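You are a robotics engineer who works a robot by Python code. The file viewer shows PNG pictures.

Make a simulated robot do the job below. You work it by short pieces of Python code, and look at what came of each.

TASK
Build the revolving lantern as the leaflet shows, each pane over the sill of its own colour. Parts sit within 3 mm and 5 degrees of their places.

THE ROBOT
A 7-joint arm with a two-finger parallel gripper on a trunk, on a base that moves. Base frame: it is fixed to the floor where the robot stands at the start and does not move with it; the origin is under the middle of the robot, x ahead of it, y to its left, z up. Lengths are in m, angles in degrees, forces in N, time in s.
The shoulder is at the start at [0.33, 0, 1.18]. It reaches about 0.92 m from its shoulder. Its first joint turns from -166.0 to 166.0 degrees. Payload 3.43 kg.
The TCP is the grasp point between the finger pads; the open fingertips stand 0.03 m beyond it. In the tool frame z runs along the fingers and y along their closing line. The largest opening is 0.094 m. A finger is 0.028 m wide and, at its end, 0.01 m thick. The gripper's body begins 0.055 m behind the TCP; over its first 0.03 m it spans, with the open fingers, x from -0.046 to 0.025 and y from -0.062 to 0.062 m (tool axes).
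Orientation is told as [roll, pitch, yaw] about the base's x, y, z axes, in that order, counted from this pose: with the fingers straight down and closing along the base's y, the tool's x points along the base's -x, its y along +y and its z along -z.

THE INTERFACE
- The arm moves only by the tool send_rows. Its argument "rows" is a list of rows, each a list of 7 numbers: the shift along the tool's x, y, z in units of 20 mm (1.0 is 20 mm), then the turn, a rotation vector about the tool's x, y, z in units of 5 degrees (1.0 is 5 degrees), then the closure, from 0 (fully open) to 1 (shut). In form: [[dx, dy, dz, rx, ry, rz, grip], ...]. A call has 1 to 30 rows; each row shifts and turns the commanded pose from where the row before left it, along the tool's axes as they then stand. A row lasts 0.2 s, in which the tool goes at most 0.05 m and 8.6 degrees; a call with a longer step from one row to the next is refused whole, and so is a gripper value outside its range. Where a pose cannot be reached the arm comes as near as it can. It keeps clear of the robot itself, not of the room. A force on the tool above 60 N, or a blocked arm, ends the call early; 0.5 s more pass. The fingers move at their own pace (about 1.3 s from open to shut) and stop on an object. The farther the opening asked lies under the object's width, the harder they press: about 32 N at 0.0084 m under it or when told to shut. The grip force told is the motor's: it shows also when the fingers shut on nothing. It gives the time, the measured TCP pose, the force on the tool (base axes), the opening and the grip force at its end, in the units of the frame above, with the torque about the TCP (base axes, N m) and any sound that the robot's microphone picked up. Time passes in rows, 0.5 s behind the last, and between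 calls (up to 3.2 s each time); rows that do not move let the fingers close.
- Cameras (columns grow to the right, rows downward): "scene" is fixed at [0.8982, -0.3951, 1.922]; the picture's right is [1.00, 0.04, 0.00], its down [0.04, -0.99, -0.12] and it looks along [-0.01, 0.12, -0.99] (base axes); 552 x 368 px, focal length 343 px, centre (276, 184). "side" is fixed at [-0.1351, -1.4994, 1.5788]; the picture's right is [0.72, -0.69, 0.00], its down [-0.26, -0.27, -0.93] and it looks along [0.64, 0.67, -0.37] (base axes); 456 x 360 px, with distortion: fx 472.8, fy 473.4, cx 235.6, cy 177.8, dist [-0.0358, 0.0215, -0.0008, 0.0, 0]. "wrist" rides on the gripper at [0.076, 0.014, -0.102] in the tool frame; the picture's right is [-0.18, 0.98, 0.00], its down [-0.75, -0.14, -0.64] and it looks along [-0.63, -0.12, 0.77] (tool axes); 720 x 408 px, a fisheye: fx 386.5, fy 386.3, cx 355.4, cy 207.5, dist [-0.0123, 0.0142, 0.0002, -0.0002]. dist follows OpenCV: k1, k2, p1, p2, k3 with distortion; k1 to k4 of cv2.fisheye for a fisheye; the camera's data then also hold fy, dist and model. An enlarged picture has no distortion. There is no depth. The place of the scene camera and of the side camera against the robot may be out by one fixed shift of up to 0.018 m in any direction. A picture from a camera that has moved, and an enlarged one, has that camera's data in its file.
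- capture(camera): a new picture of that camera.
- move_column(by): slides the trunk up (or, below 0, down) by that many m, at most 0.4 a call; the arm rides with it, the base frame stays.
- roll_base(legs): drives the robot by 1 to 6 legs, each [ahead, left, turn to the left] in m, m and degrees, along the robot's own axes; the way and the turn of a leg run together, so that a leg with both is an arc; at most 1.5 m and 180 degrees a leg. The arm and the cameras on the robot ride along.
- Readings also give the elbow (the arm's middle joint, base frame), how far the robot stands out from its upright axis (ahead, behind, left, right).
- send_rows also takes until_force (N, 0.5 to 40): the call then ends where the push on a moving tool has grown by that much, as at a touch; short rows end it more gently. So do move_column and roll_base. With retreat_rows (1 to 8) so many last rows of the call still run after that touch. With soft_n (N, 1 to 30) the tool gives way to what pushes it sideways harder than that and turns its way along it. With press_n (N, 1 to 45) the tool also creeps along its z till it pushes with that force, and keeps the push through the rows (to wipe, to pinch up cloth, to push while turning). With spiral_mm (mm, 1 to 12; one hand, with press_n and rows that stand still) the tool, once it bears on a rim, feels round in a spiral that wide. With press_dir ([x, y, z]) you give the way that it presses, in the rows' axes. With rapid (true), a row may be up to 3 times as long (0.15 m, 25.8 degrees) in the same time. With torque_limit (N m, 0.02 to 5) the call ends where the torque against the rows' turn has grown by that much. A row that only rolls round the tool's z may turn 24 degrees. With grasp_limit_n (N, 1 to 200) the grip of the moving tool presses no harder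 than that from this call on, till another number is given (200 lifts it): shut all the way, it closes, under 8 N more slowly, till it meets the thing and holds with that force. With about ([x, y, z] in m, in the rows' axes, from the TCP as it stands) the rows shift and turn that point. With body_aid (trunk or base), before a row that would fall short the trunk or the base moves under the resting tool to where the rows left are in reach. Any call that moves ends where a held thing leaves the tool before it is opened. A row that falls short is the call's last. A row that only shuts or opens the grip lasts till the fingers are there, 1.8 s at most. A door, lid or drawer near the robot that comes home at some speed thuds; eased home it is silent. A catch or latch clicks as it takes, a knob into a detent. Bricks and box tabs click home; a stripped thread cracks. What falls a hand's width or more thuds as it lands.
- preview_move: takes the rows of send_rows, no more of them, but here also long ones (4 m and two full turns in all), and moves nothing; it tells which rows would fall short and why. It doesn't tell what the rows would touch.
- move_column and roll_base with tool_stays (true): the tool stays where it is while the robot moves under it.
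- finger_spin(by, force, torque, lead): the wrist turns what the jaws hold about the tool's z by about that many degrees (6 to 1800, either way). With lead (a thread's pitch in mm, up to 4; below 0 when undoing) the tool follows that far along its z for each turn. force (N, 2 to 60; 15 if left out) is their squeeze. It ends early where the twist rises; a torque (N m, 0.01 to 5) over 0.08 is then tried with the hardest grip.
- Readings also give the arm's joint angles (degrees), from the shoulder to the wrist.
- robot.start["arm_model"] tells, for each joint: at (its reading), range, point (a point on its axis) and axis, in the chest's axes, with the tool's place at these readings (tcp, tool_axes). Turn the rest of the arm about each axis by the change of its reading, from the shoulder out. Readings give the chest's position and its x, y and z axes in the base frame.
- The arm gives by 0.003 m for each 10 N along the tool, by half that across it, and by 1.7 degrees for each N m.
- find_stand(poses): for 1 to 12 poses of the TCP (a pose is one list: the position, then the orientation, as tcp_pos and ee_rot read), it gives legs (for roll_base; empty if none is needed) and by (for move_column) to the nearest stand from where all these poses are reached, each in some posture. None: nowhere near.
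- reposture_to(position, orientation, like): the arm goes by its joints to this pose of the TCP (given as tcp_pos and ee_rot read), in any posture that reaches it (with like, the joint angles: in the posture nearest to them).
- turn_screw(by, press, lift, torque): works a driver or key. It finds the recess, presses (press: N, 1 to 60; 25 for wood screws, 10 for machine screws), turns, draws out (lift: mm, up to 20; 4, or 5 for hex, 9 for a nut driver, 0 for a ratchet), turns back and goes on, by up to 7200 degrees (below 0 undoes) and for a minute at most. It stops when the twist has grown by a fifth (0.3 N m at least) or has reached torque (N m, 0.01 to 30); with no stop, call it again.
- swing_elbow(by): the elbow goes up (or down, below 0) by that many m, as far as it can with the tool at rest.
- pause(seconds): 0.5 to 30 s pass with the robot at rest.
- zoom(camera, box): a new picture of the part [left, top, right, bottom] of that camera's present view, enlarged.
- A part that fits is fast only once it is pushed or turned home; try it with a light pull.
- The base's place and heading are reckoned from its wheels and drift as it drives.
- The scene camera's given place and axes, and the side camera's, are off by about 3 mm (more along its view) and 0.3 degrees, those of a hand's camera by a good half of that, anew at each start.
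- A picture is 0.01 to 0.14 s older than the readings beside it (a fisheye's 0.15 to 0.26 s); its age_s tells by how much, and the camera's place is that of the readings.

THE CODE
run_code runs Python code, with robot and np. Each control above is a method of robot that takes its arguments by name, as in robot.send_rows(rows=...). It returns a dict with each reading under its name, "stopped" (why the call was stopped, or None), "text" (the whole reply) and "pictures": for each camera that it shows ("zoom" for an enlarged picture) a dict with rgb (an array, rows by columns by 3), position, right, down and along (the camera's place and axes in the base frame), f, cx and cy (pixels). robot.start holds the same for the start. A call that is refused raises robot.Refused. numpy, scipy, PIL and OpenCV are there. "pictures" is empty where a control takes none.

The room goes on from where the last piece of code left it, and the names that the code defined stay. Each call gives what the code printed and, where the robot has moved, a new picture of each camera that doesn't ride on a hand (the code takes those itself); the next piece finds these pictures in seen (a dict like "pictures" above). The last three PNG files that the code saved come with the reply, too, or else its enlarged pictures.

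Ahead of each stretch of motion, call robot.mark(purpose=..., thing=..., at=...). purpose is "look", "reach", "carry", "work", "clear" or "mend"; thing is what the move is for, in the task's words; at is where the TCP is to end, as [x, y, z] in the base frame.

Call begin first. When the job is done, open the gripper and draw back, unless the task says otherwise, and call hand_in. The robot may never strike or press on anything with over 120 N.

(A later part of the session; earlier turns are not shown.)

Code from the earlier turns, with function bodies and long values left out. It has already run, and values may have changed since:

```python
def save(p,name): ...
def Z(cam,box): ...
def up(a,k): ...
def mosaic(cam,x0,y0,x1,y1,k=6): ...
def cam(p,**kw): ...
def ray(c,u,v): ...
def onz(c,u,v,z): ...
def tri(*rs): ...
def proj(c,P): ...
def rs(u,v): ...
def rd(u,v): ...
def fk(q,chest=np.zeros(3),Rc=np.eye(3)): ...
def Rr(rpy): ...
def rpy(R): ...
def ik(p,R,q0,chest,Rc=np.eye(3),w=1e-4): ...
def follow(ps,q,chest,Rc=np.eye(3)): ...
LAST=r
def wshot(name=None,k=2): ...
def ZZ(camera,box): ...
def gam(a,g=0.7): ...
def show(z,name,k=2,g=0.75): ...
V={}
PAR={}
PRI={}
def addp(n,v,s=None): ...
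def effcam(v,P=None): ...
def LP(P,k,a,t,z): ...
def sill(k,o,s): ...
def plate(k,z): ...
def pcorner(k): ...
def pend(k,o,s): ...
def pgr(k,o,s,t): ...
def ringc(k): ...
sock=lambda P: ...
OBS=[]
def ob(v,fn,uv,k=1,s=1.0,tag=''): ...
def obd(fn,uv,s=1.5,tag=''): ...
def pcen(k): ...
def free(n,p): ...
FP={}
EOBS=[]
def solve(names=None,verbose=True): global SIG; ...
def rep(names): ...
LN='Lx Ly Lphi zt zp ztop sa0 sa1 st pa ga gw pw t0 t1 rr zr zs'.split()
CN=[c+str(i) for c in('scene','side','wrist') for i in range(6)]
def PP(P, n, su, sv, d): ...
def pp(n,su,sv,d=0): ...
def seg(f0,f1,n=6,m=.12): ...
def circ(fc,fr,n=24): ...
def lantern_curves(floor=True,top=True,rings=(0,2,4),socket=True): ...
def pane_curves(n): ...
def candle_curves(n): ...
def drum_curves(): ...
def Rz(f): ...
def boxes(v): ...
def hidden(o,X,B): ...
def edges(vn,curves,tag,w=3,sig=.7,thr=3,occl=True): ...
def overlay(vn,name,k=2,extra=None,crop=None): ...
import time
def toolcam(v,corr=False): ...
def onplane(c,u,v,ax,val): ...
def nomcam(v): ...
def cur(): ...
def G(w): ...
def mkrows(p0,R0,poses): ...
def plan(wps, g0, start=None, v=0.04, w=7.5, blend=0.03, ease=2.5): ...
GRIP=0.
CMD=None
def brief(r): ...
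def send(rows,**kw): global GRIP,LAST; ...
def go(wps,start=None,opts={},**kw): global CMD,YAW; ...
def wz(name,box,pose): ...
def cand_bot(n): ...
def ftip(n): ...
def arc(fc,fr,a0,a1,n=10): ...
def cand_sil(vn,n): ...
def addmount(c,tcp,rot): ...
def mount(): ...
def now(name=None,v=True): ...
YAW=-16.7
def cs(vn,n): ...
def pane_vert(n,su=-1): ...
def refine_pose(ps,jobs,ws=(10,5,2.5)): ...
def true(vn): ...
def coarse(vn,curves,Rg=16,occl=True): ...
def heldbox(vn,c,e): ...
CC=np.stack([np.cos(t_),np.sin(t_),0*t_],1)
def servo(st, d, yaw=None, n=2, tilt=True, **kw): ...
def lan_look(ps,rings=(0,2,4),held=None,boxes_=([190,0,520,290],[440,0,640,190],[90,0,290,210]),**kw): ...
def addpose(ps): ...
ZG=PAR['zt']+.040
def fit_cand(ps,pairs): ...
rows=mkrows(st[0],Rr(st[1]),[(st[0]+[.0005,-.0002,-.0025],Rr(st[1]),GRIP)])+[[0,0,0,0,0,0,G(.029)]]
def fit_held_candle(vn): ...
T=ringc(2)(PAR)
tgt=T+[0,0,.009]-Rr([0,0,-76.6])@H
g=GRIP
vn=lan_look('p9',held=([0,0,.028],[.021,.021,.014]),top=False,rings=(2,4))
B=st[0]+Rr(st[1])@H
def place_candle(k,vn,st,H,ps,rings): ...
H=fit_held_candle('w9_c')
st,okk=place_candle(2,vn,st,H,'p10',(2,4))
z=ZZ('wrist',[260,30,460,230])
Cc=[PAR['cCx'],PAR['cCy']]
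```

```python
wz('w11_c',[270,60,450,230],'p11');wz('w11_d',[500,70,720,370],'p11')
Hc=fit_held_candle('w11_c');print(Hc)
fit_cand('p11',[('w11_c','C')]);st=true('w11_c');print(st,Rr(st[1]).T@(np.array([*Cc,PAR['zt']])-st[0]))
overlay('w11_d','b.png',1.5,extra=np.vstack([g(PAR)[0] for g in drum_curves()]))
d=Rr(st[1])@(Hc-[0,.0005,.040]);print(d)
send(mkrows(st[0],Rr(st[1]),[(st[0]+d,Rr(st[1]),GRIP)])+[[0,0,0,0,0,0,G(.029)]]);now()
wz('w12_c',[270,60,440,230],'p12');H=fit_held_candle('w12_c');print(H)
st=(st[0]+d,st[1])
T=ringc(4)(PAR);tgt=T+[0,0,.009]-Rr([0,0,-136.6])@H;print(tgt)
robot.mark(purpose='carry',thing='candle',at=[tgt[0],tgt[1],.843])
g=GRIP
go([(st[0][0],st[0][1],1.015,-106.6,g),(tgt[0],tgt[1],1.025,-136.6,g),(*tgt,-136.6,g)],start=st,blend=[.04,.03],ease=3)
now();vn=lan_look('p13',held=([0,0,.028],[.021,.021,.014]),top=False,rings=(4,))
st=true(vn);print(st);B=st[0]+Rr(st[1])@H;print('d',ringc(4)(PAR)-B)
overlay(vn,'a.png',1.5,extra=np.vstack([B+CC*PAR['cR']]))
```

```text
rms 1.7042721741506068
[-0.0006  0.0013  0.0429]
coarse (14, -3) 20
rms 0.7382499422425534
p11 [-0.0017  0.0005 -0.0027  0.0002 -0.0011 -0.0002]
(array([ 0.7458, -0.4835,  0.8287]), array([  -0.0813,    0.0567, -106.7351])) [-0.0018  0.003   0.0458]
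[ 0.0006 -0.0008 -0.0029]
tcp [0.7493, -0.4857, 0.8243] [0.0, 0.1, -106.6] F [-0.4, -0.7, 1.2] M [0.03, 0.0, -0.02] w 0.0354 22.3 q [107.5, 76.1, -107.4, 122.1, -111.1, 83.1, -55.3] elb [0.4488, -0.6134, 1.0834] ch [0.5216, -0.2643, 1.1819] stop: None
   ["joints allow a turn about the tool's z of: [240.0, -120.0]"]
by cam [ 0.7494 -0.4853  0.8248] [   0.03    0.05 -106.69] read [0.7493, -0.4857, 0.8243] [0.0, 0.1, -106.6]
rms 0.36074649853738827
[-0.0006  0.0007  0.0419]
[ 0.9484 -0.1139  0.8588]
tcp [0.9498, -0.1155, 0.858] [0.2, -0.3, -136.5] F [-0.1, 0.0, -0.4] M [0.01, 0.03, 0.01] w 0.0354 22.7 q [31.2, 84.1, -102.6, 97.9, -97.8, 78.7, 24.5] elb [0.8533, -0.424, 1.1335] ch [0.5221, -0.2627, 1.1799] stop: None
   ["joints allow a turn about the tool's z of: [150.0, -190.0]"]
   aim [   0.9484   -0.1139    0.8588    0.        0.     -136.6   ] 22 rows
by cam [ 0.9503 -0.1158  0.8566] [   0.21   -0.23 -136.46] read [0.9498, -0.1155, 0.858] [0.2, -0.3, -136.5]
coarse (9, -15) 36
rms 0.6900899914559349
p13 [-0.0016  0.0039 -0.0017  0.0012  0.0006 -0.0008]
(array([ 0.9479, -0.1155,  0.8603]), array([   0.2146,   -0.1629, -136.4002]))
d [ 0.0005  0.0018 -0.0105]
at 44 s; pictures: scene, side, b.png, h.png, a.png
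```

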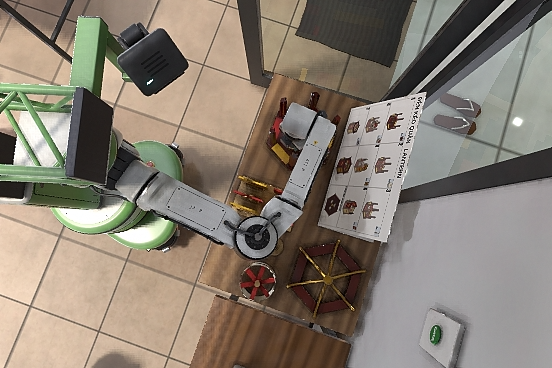

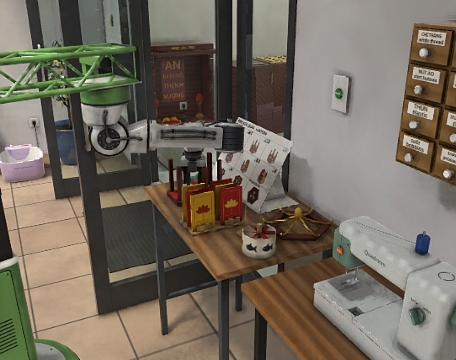

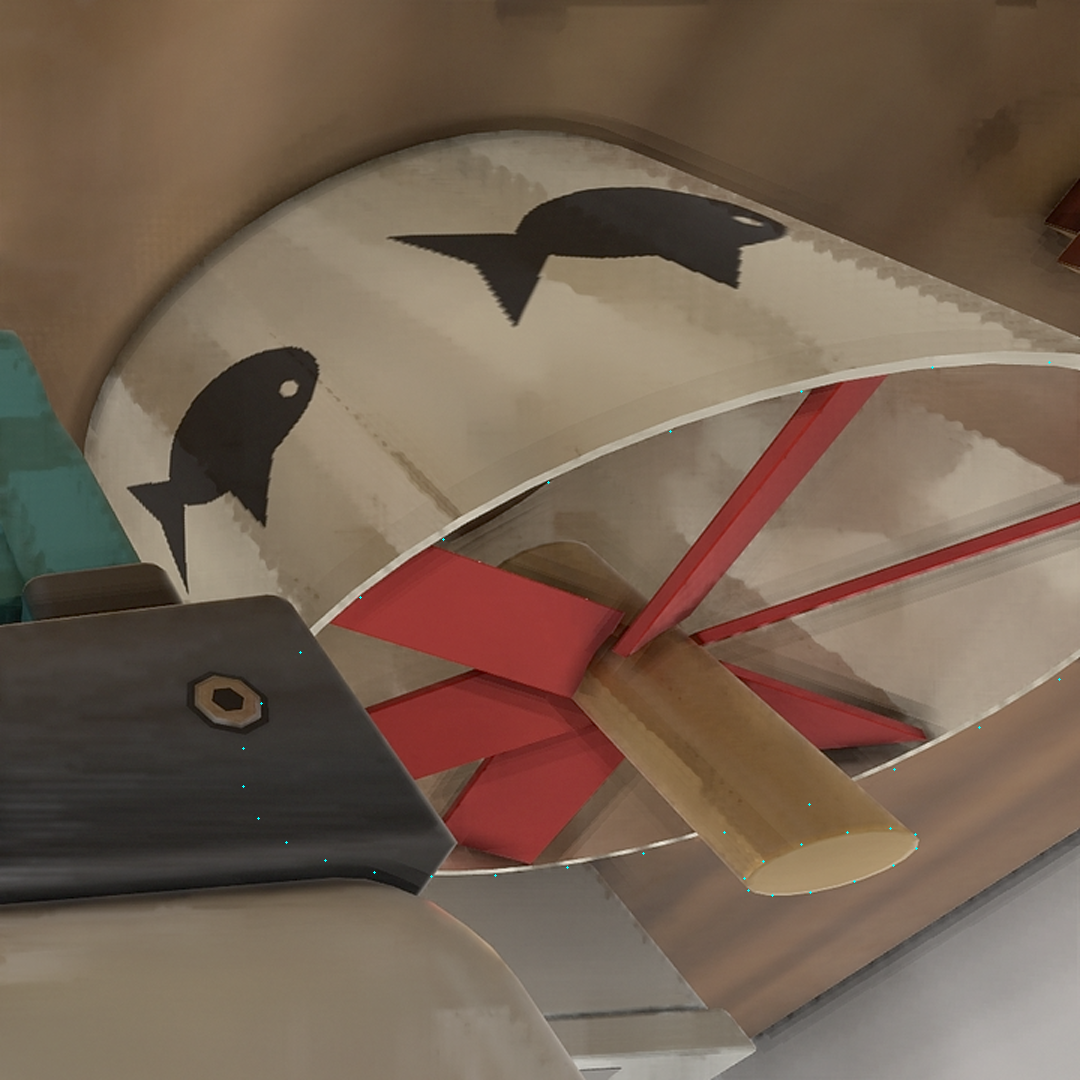

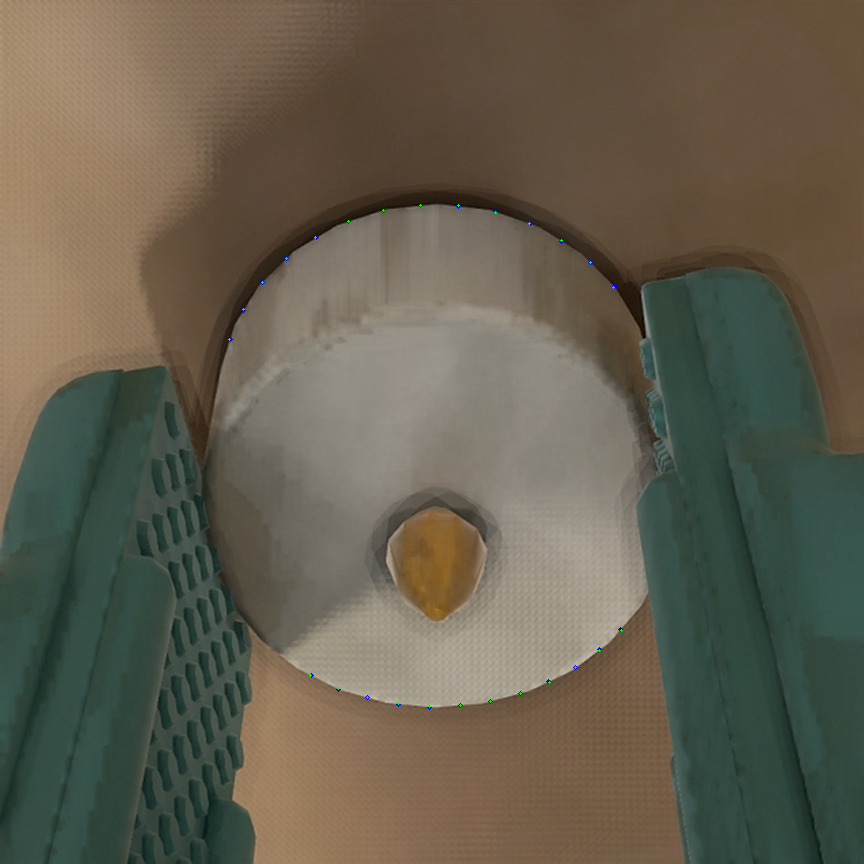

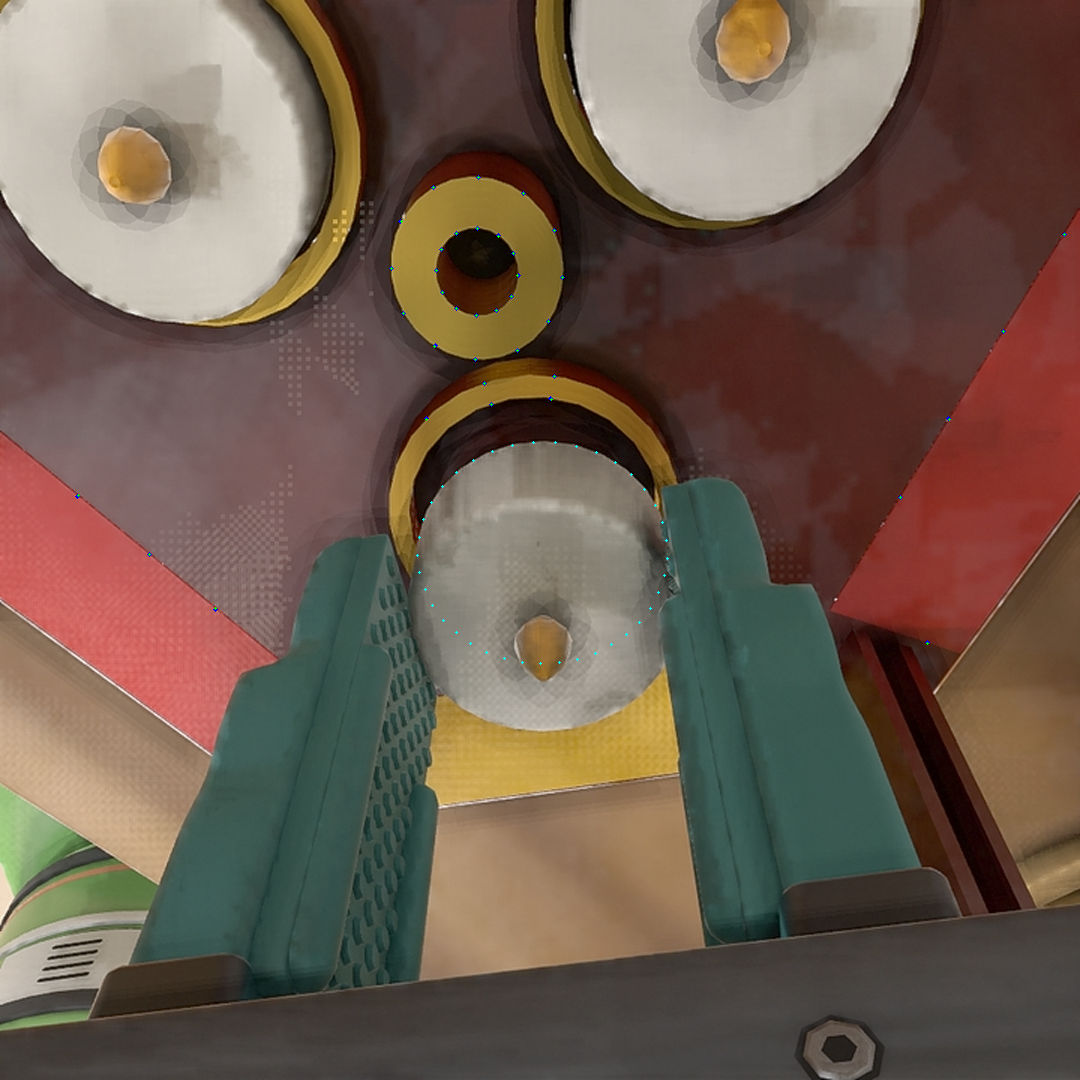

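```python
def settle(t=.5):
    global LAST
    LAST=robot.pause(seconds=t);brief(LAST)
settle();now()
vn=lan_look('p14',held=([0,0,.028],[.021,.021,.014]),top=False,rings=(4,))
st=true(vn);print(st);B=st[0]+Rr(st[1])@H;print('d',ringc(4)(PAR)-B)
```

```text
tcp [0.9497, -0.1158, 0.8581] [0.2, -0.3, -136.5] F [-0.7, -0.4, -1.2] M [0.01, -0.03, 0.02] w 0.0354 22.3 q [31.2, 84.1, -102.6, 97.9, -97.8, 78.7, 24.5] elb [0.8533, -0.424, 1.1335] ch [0.5221, -0.2627, 1.1799] stop: None
   ['mean force: [-0.24, -0.11, 0.07]']
by cam [ 0.9501 -0.116   0.8568] [   0.21   -0.24 -136.46] read [0.9497, -0.1158, 0.8581] [0.2, -0.3, -136.5]
coarse (8, -9) 36
rms 0.5438246904486005
p14 [-0.0015  0.002   0.0001  0.0016 -0.0002 -0.0008]
(array([ 0.9481, -0.1155,  0.8578]), array([   0.1885,   -0.1361, -136.4283]))
d [ 0.0003  0.0018 -0.0081]
at 44 s; pictures: scene, side, 162_zoom.png, 163_zoom.png, 164_zoom.png
```

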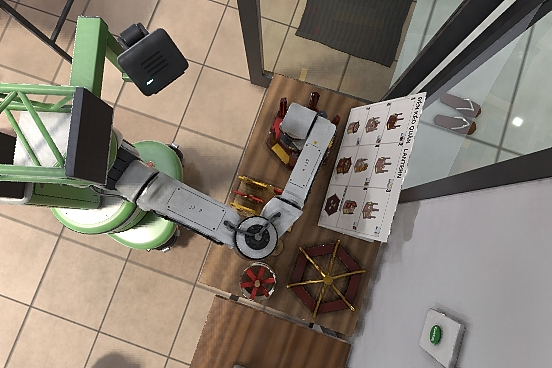

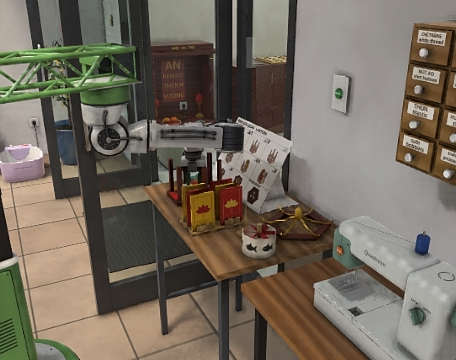

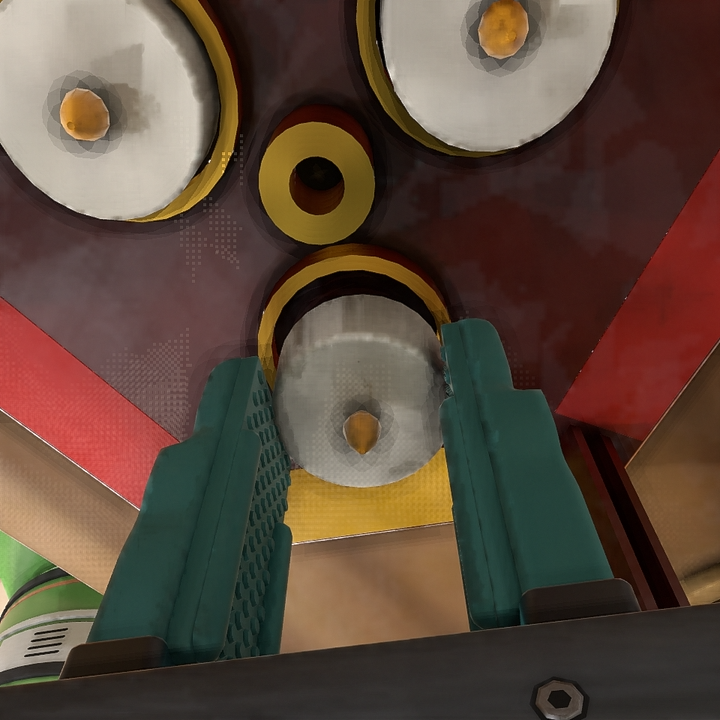

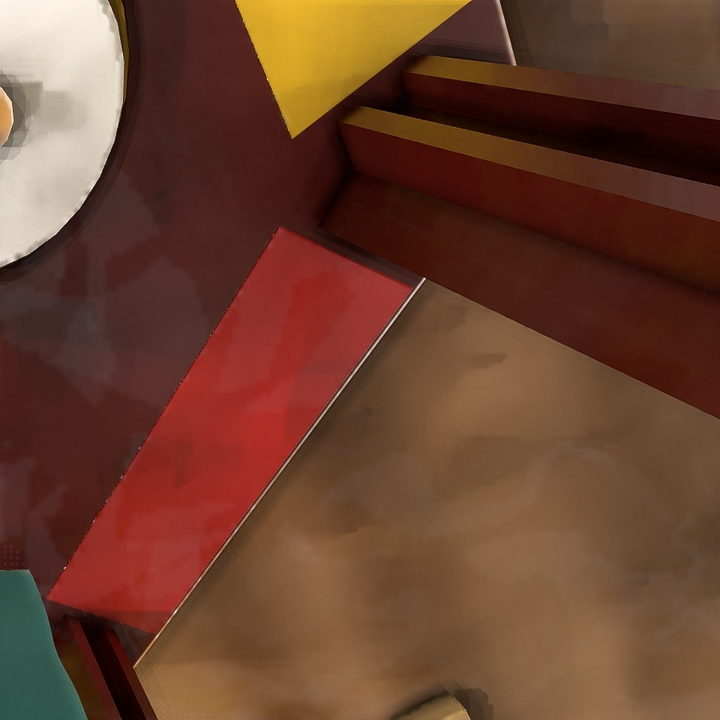

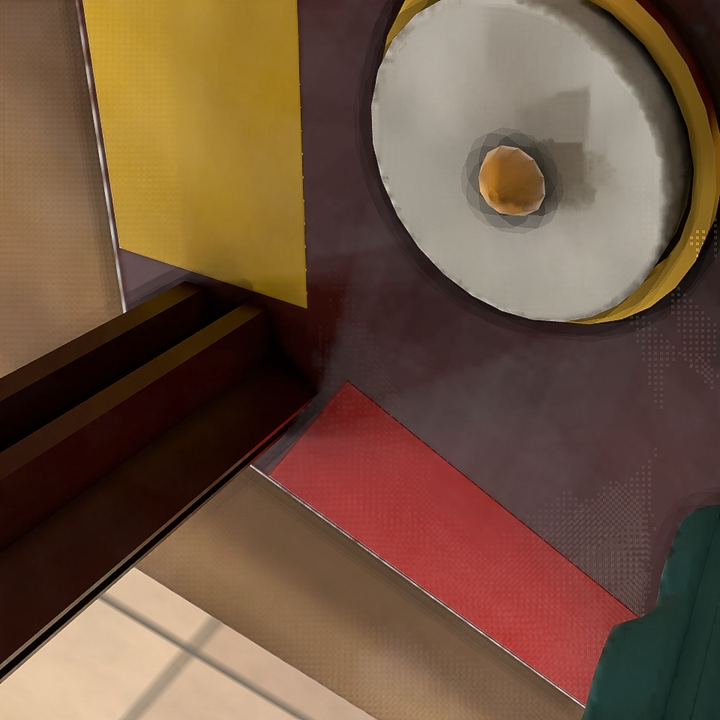

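```python
def servo(st,d,yaw=None,n=2,tilt=True,still=2,**kw):
    p,e=st;e1=np.array([0,0,e[2] if yaw is None else yaw]) if tilt else e
    ss=np.linspace(0,1,n+1)[1:]
    rows=mkrows(p,Rr(e),[(p+np.array(d)*s,Rr(e+(e1-e)*s),GRIP) for s in ss])
    if 'until_force' not in kw: rows+=[[0,0,0,0,0,0,GRIP]]*still
    return send(rows,**kw)
def go(wps,start=None,opts={},still=2,**kw):
    global YAW,CMD
    rows,S=plan(wps,GRIP,start,**kw);rows+=[[0,0,0,0,0,0,rows[-1][6]]]*still;assert len(rows)<=30,len(rows)
    pv=robot.preview_move(rows=rows)['text']
    if 'every row is in reach' not in pv: print(pv);raise RuntimeError('preview')
    r=send(rows,**opts);YAW=S[-1,5];CMD=(S[-1,:3].copy(),S[-1,3:6].copy());print('   aim',S[-1,:6],len(rows),'rows');return r
st,okk=place_candle(4,vn,st,H,'p15',(4,));print(okk)
```

```text
move [ 0.0003  0.0018 -0.0056]
tcp [0.9517, -0.1144, 0.8514] [0.2, -0.3, -136.5] F [0.0, 0.3, -1.2] M [0.01, 0.03, 0.0] w 0.0354 22.4 q [30.6, 83.6, -103.0, 97.1, -98.3, 78.3, 24.4] elb [0.8591, -0.4197, 1.129] ch [0.5221, -0.2627, 1.1799] stop: None
   ['mean force: [0.14, 0.3, -0.55]', "joints allow a turn about the tool's z of: [150.0, -190.0]"]
by cam [ 0.952  -0.1128  0.8519] [   0.16   -0.21 -136.54] read [0.9517, -0.1144, 0.8514] [0.2, -0.3, -136.5]
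coarse (7, -13) 31
rms 0.7321283311032303
p15 [-0.0013  0.0015  0.0016 -0.002   0.0005 -0.0012]
(array([ 0.9494, -0.1131,  0.8518]), array([   0.1223,   -0.3229, -136.4752])) left [-0.0008 -0.0005 -0.002 ]
tcp [0.95, -0.1136, 0.8442] [0.2, -0.3, -136.5] F [-0.9, -0.6, 2.0] M [0.0, 0.0, -0.01] w 0.0354 22.2 q [30.7, 83.0, -103.6, 96.8, -98.8, 77.7, 24.3] elb [0.8548, -0.4182, 1.123] ch [0.5221, -0.2627, 1.1799] stop: stopped in row 5: the force on the tool changed by as much as was asked; the commanded pose now lies on the row's line, as far along as the tool got
   ["joints allow a turn about the tool's z of: [150.0, -190.0]", "stopped in row 5: the force on the tool changed by as much as was asked; the commanded pose now lies on the row's line, as far along as the tool got"]
by cam [ 0.9516 -0.1145  0.8445] [   0.14   -0.21 -136.49] read [0.95, -0.1136, 0.8442] [0.2, -0.3, -136.5]
coarse (13, -8) 30
rms 0.6195333518436364
p15b [-0.0024  0.0012  0.0008  0.001   0.0011 -0.0003]
end [-0.0008 -0.0003  0.0052]
True
at 47 s; pictures: scene, side, a.png
```

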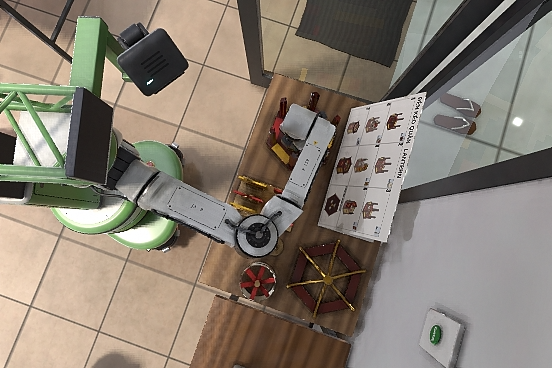

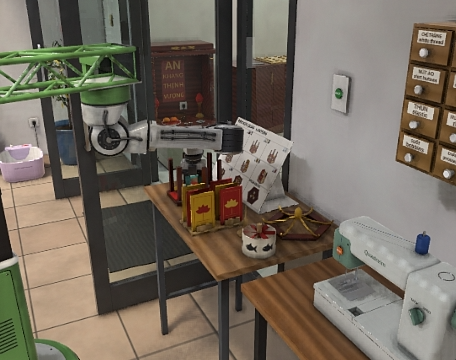

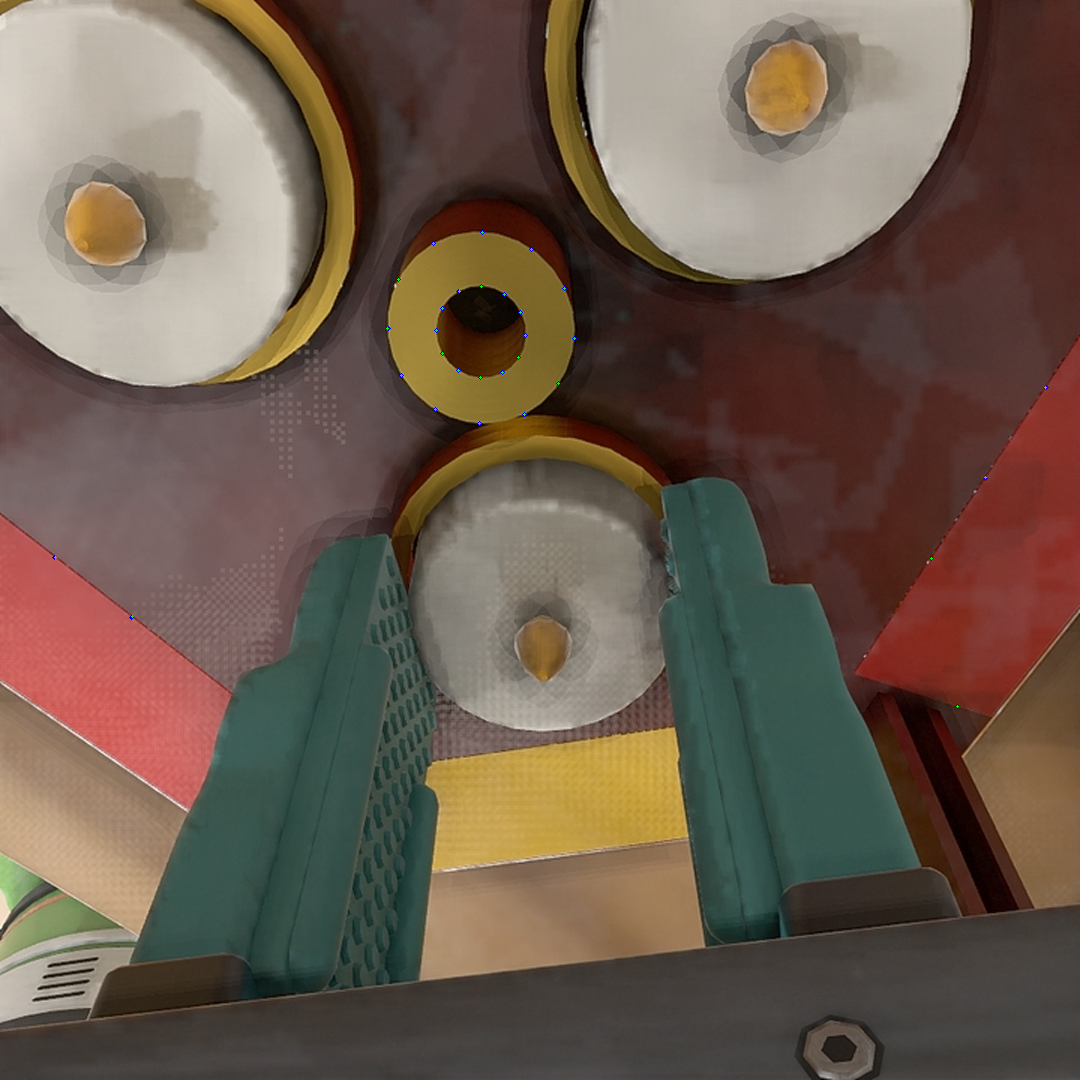

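```python
for ps in('p1','p3','p4','p5','p7','p9','p11','p13'):
    for i in range(3): PRI[f'{ps}_{i}']=(0.,.003)
EOBS[:]=[e for e in EOBS if V[e[0]].get('pose') not in('p13','p9','p5')]
used=set(V[o[0]].get('pose') for o in OBS+EOBS)
def active(): 
    used=set(V[o[0]].get('pose') for o in OBS+EOBS)
    return [n for n in PAR if not(n[0]=='p' and n[1].isdigit()) or n.rsplit('_',1)[0] in used]
t=time.time();solve(active());print(time.time()-t)
rep(LN);rep(CN[12:]);rep(['Pw','Pt','Ph','Pz','Dx','Dy','Dz','Kz']);print(FP['spindle tip'](PAR))
for ps in sorted(u for u in used if u): print(ps,np.array([PAR[f'{ps}_{i}'] for i in range(6)]))
st=true('p15bv0')
robot.mark(purpose='clear',thing='candle',at=[st[0][0],st[0][1],.99])
send([[0,0,0,0,0,0,G(.050)]])
z=ZZ('wrist',[220,0,500,230]);show(z,'a.png',1.2)
S=FP['spindle tip'](PAR)
robot.mark(purpose='reach',thing='spindle',at=[S[0],S[1],.846])
go([(st[0][0],st[0][1],1.02,-136.5,G(.05)),(S[0],S[1],1.02,-196.7,G(.044)),(S[0],S[1],.852,-196.7,G(.044))],start=st,blend=.04)
now('w.png');wz('w16',[250,50,480,290],'p16');show(V['w16'],'b.png',2)
```

```text
rms 0.48502754585424085
32.875797748565674
{'Lx': ((0.9789), (0.0004)), 'Ly': ((-0.0884), (0.0004)), 'Lphi': ((-0.2924), (0.0015)), 'zt': ((0.7811), (0.0011)), 'zp': ((0.7996), (0.001)), 'ztop': ((0.9394), (0.001)), 'sa0': ((0.0759), (0.0001)), 'sa1': ((0.1027), (0.0002)), 'st': ((0.0369), (0.0001)), 'pa': ((0.1047), (0.0003)), 'ga': ((0.0879), (0.0002)), 'gw': ((0.0031), (0.0)), 'pw': ((0.0061), (0.0)), 't0': ((0.0389), (0.0001)), 't1': ((0.0441), (0.0001)), 'rr': ((0.04), (0.0001)), 'zr': ((0.8063), (0.001)), 'zs': ((0.8153), (0.001))}
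{'wrist0': ((0.0007), (0.0002)), 'wrist1': ((-0.0022), (0.0005)), 'wrist2': ((0.0016), (0.001)), 'wrist3': ((0.0032), (0.0007)), 'wrist4': ((-0.001), (0.0012)), 'wrist5': ((-0.0012), (0.0012))}
{'Pw': ((0.0433), (0.0001)), 'Pt': ((0.0025), (0.0)), 'Ph': ((0.1336), (0.0004)), 'Pz': ((0.9255), (0.001)), 'Dx': ((0.856), (0.0008)), 'Dy': ((-0.5665), (0.0009)), 'Dz': ((0.8502), (0.001)), 'Kz': ((0.8753), (0.0011))}
[ 0.9012 -0.456   0.8902]
p0 [ 0.     -0.0005  0.0001  0.001   0.0004  0.0005]
p1 [-0.0006 -0.0015 -0.0002 -0.001  -0.0002 -0.0002]
p10 [-0.0005  0.0001  0.0002 -0.0001 -0.0013  0.0016]
p10b [ 0.0005  0.0002 -0.0001 -0.0002  0.001   0.0001]
p11 [-0.0011  0.0001 -0.0027  0.0001 -0.0002 -0.0001]
p14 [ 0.      0.0007 -0.0007  0.0017 -0.0002 -0.0005]
p15 [ 0.0003  0.0001  0.0008 -0.0019  0.0005 -0.0009]
p15b [-0.0009 -0.0002  0.      0.001   0.0011 -0.    ]
p2 [-0.0004  0.0003  0.0005 -0.001  -0.0008 -0.    ]
p3 [-0.0014  0.0011  0.0005 -0.0017 -0.0011 -0.0016]
p4 [ 0.0007  0.001   0.0005  0.0016 -0.0004 -0.0006]
p6 [ 0.0008  0.0004  0.0005  0.0002 -0.001   0.0007]
p7 [ 0.0001 -0.0002 -0.0012  0.0002  0.0003 -0.0001]
tcp [0.9503, -0.1136, 0.8437] [0.2, -0.3, -136.4] F [-0.6, 0.7, 0.2] M [0.0, 0.01, -0.02] w 0.0505 0.0 q [30.6, 83.0, -103.6, 96.7, -98.8, 77.7, 24.2] elb [0.8548, -0.4182, 1.123] ch [0.5221, -0.2627, 1.1798] stop: None
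   ['mean force: [-0.11, -0.31, 0.86]', "joints allow a turn about the tool's z of: [150.0, -190.0]"]
tcp [0.9002, -0.4555, 0.8512] [-0.1, 0.1, 163.1] F [0.7, -0.4, 0.7] M [0.01, -0.01, 0.02] w 0.0435 0.1 q [79.9, 83.8, -104.2, 103.7, -99.6, 77.5, 42.4] elb [0.6235, -0.6196, 1.1339] ch [0.521, -0.2642, 1.1808] stop: None
   ['mean force: [0.08, -0.23, -0.23]', "joints allow a turn about the tool's z of: [140.0, -210.0]"]
   aim [   0.9012   -0.456     0.852     0.        0.     -196.7   ] 21 rows
by cam [ 0.8999 -0.4561  0.8513] [  -0.23    0.15 -196.89] read [0.9002, -0.4555, 0.8512] [-0.1, 0.1, 163.1]
at 52 s; pictures: scene, side, a.png, w.png, b.png
```

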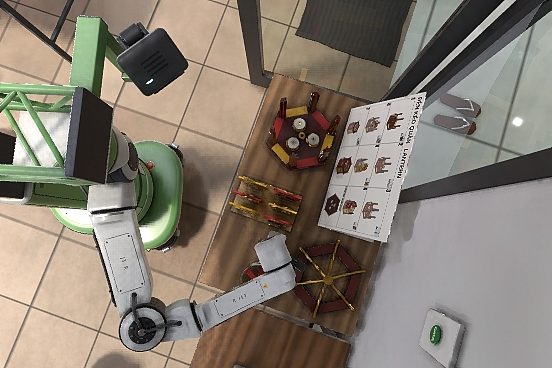

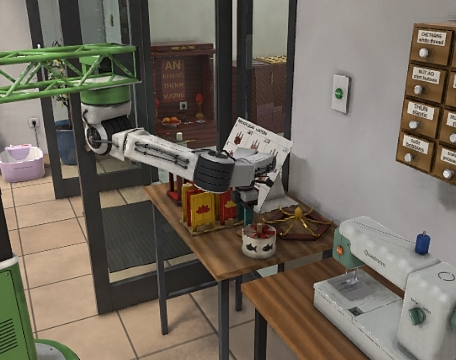

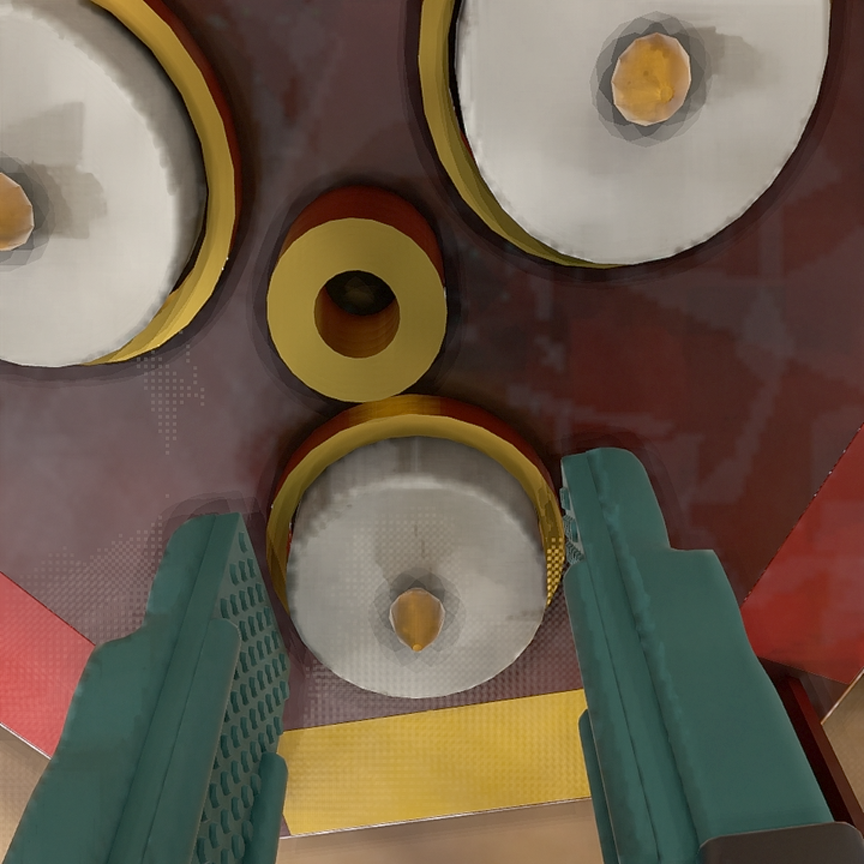

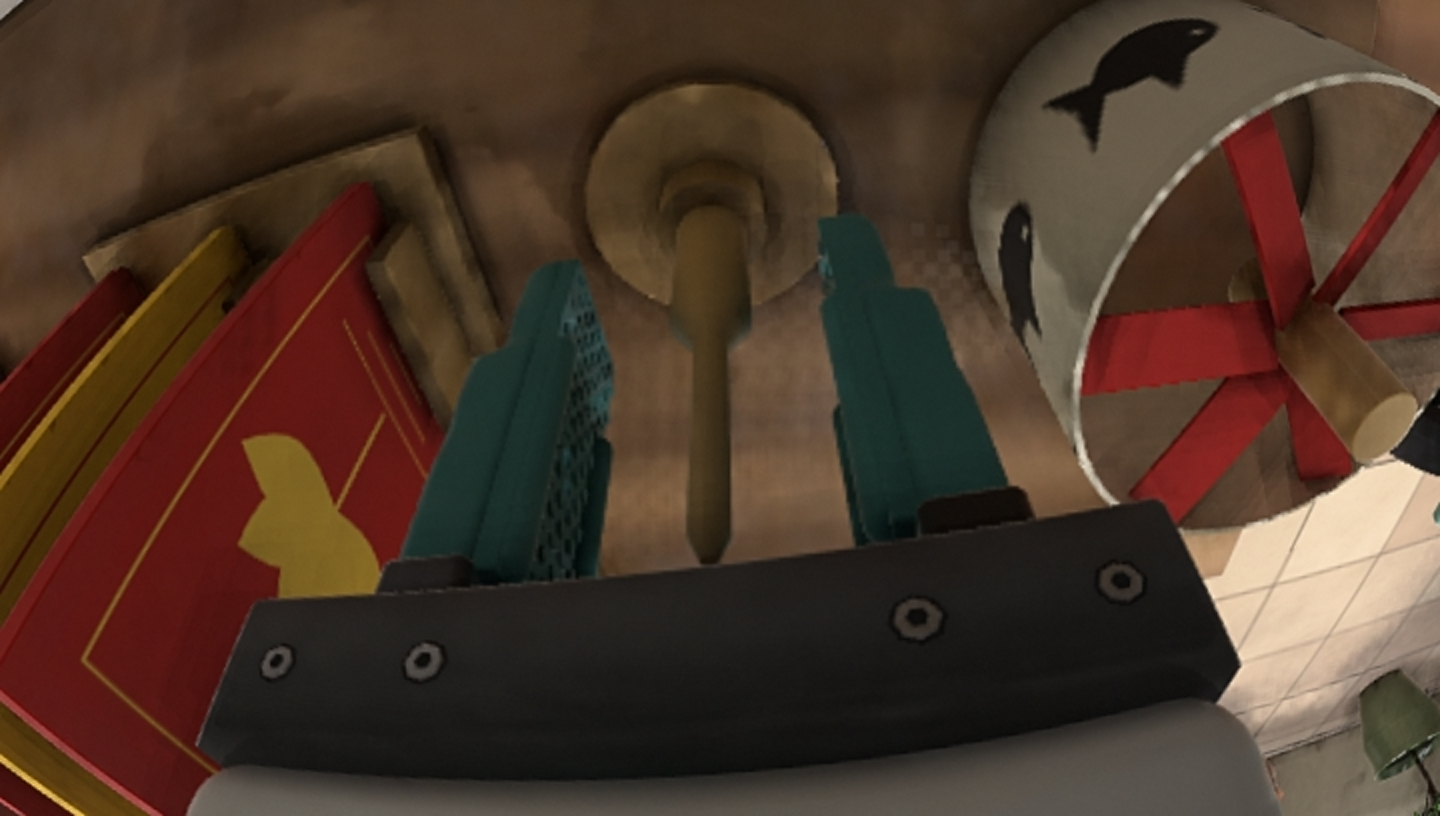

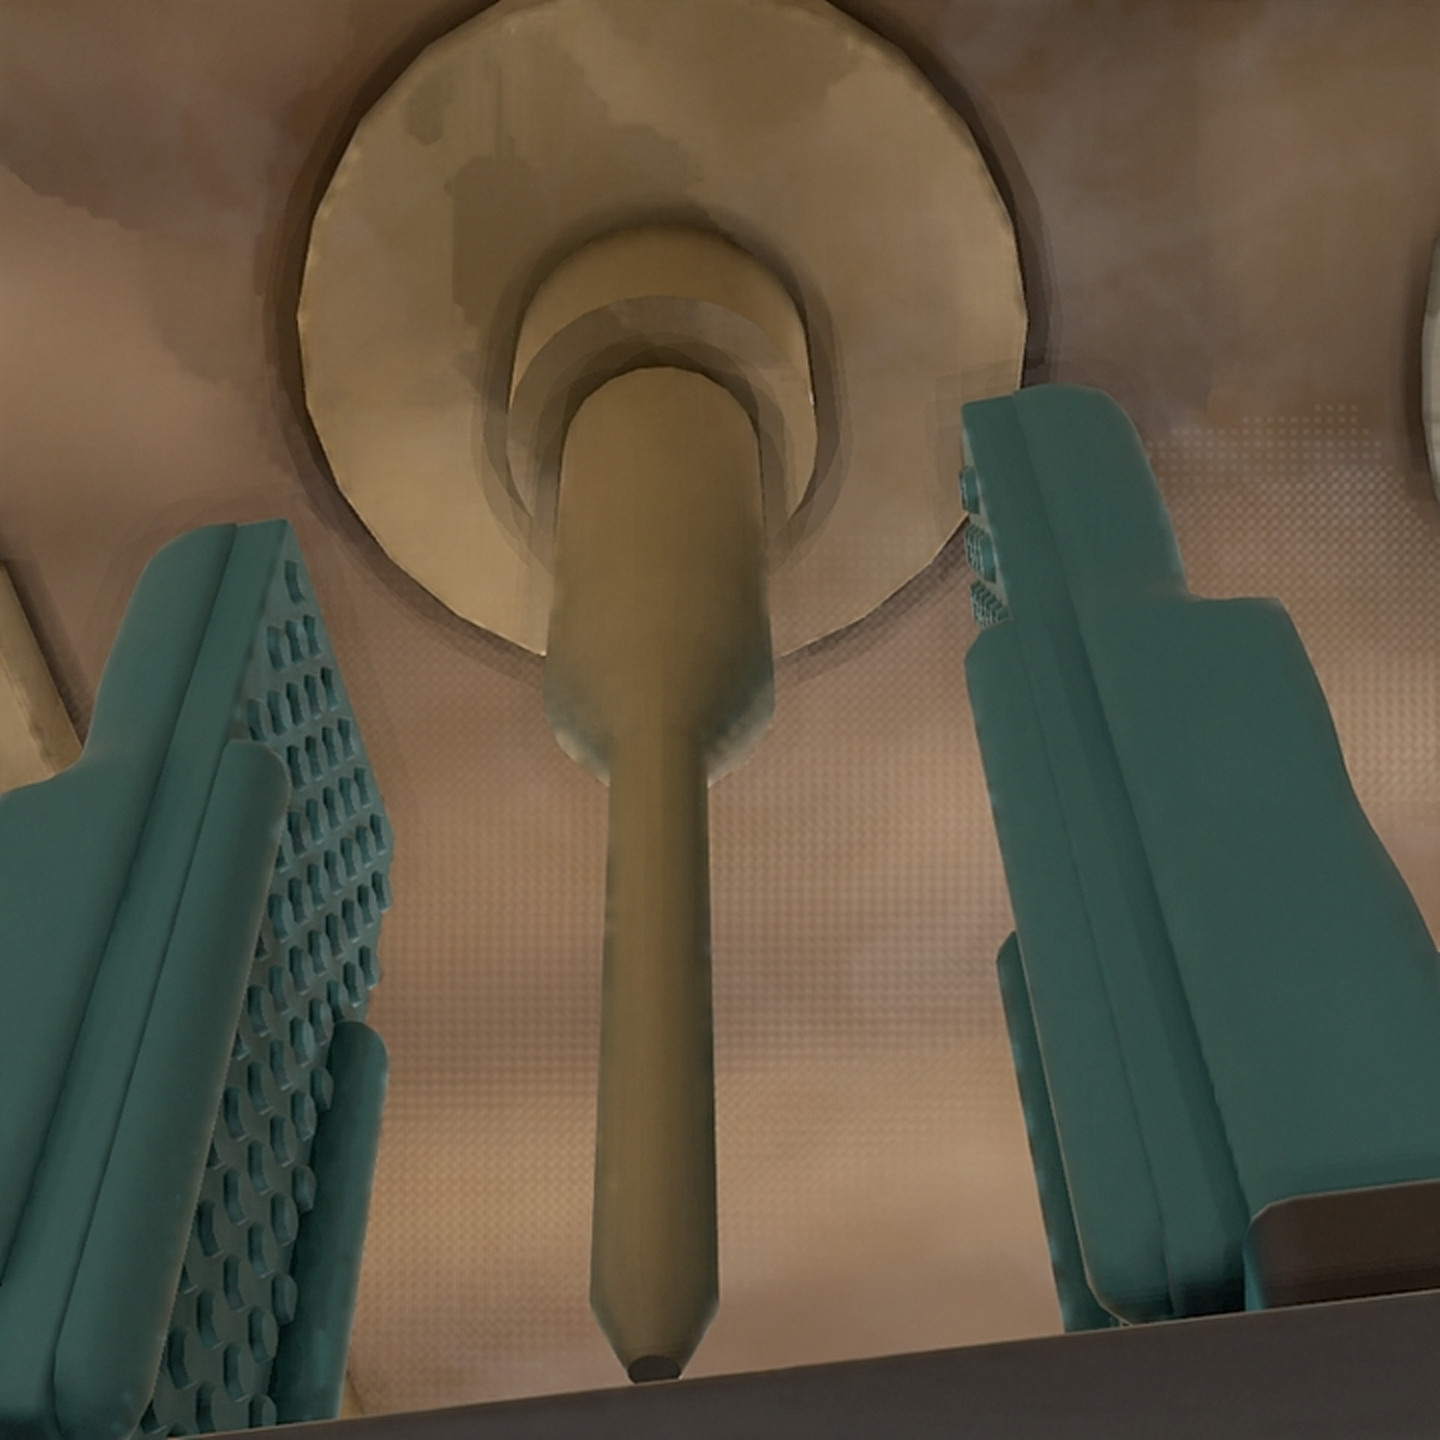

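```python
wz('w16_d',[470,0,720,270],'p16');wz('w16_p',[0,50,260,400],'p16');wz('w16_s',[280,25,440,190],'p16')
ob('w16',FP['spindle tip'],(654,1368),2,1.5,'spindle tip')
for n,x in dict(Sx=.9012,Sy=-.456,Hr=.0295,Hz=.787,Br=.0115,Bz=.801,Sr=.007,Sz0=.801,Sz1=.835,Ur=.003).items(): addp(n,x,.01)
def axp(P,z):
    T=FP['spindle tip'](P);a=np.array([P['Sx'],P['Sy'],.801]);return a+(T-a)*(z-.801)/(T[2]-.801)
def sil(vn,f0,f1,fr,n=5):
    o=effcam(V[vn])['position'];a=f0(PAR);b=f1(PAR);ax=(b-a)/np.linalg.norm(b-a);d=(a-o)-((a-o)@ax)*ax;L=np.linalg.norm(d);d/=L;m=np.cross(ax,d);k=fr(PAR)/L
    return [seg((lambda u:lambda P:f0(P)+u*fr(P))(u),(lambda u:lambda P:f1(P)+u*fr(P))(u),n,.05) for u in(m*np.sqrt(1-k*k)-d*k,-m*np.sqrt(1-k*k)-d*k)]
def az(vn,x,y): o=effcam(V[vn])['position'];return np.degrees(np.arctan2(y-o[1],x-o[0]))
def sp_curves(vn,parts='HBbstu'):
    a=az(vn,PAR['Sx'],PAR['Sy']);c=[]
    if 'H' in parts: c+=[arc(lambda P:np.array([P['Sx'],P['Sy'],P['Hz']]),lambda P:P['Hr'],a+s*30,a+s*95,6) for s in(-1,1)]
    if 'B' in parts: c+=[arc(lambda P:np.array([P['Sx'],P['Sy'],P['Bz']]),lambda P:P['Br'],a+70,a+290,12)]
    if 'b' in parts: c+=[arc(lambda P:axp(P,P['Sz0']),lambda P:P['Sr'],a+115,a+245,8)]
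    if 's' in parts: c+=[arc(lambda P:axp(P,P['Sz1']),lambda P:P['Sr'],a+s*35,a+s*70,3) for s in(-1,1)]
    if 't' in parts: c+=sil(vn,lambda P:axp(P,.807),lambda P:axp(P,.832),lambda P:P['Sr'])
    if 'u' in parts: c+=sil(vn,lambda P:axp(P,.85),lambda P:axp(P,.882),lambda P:P['Ur'])
    return c
for vn,k in(('w16',1.5),('w16_d',1.5),('w1_c',1.5)):
    overlay(vn,vn+'.png',k,extra=np.vstack([g(PAR)[0] for g in sp_curves(vn)+drum_curves()]))
```

```text
at 52 s; pictures: w16.png, w16_d.png, w1_c.png
```

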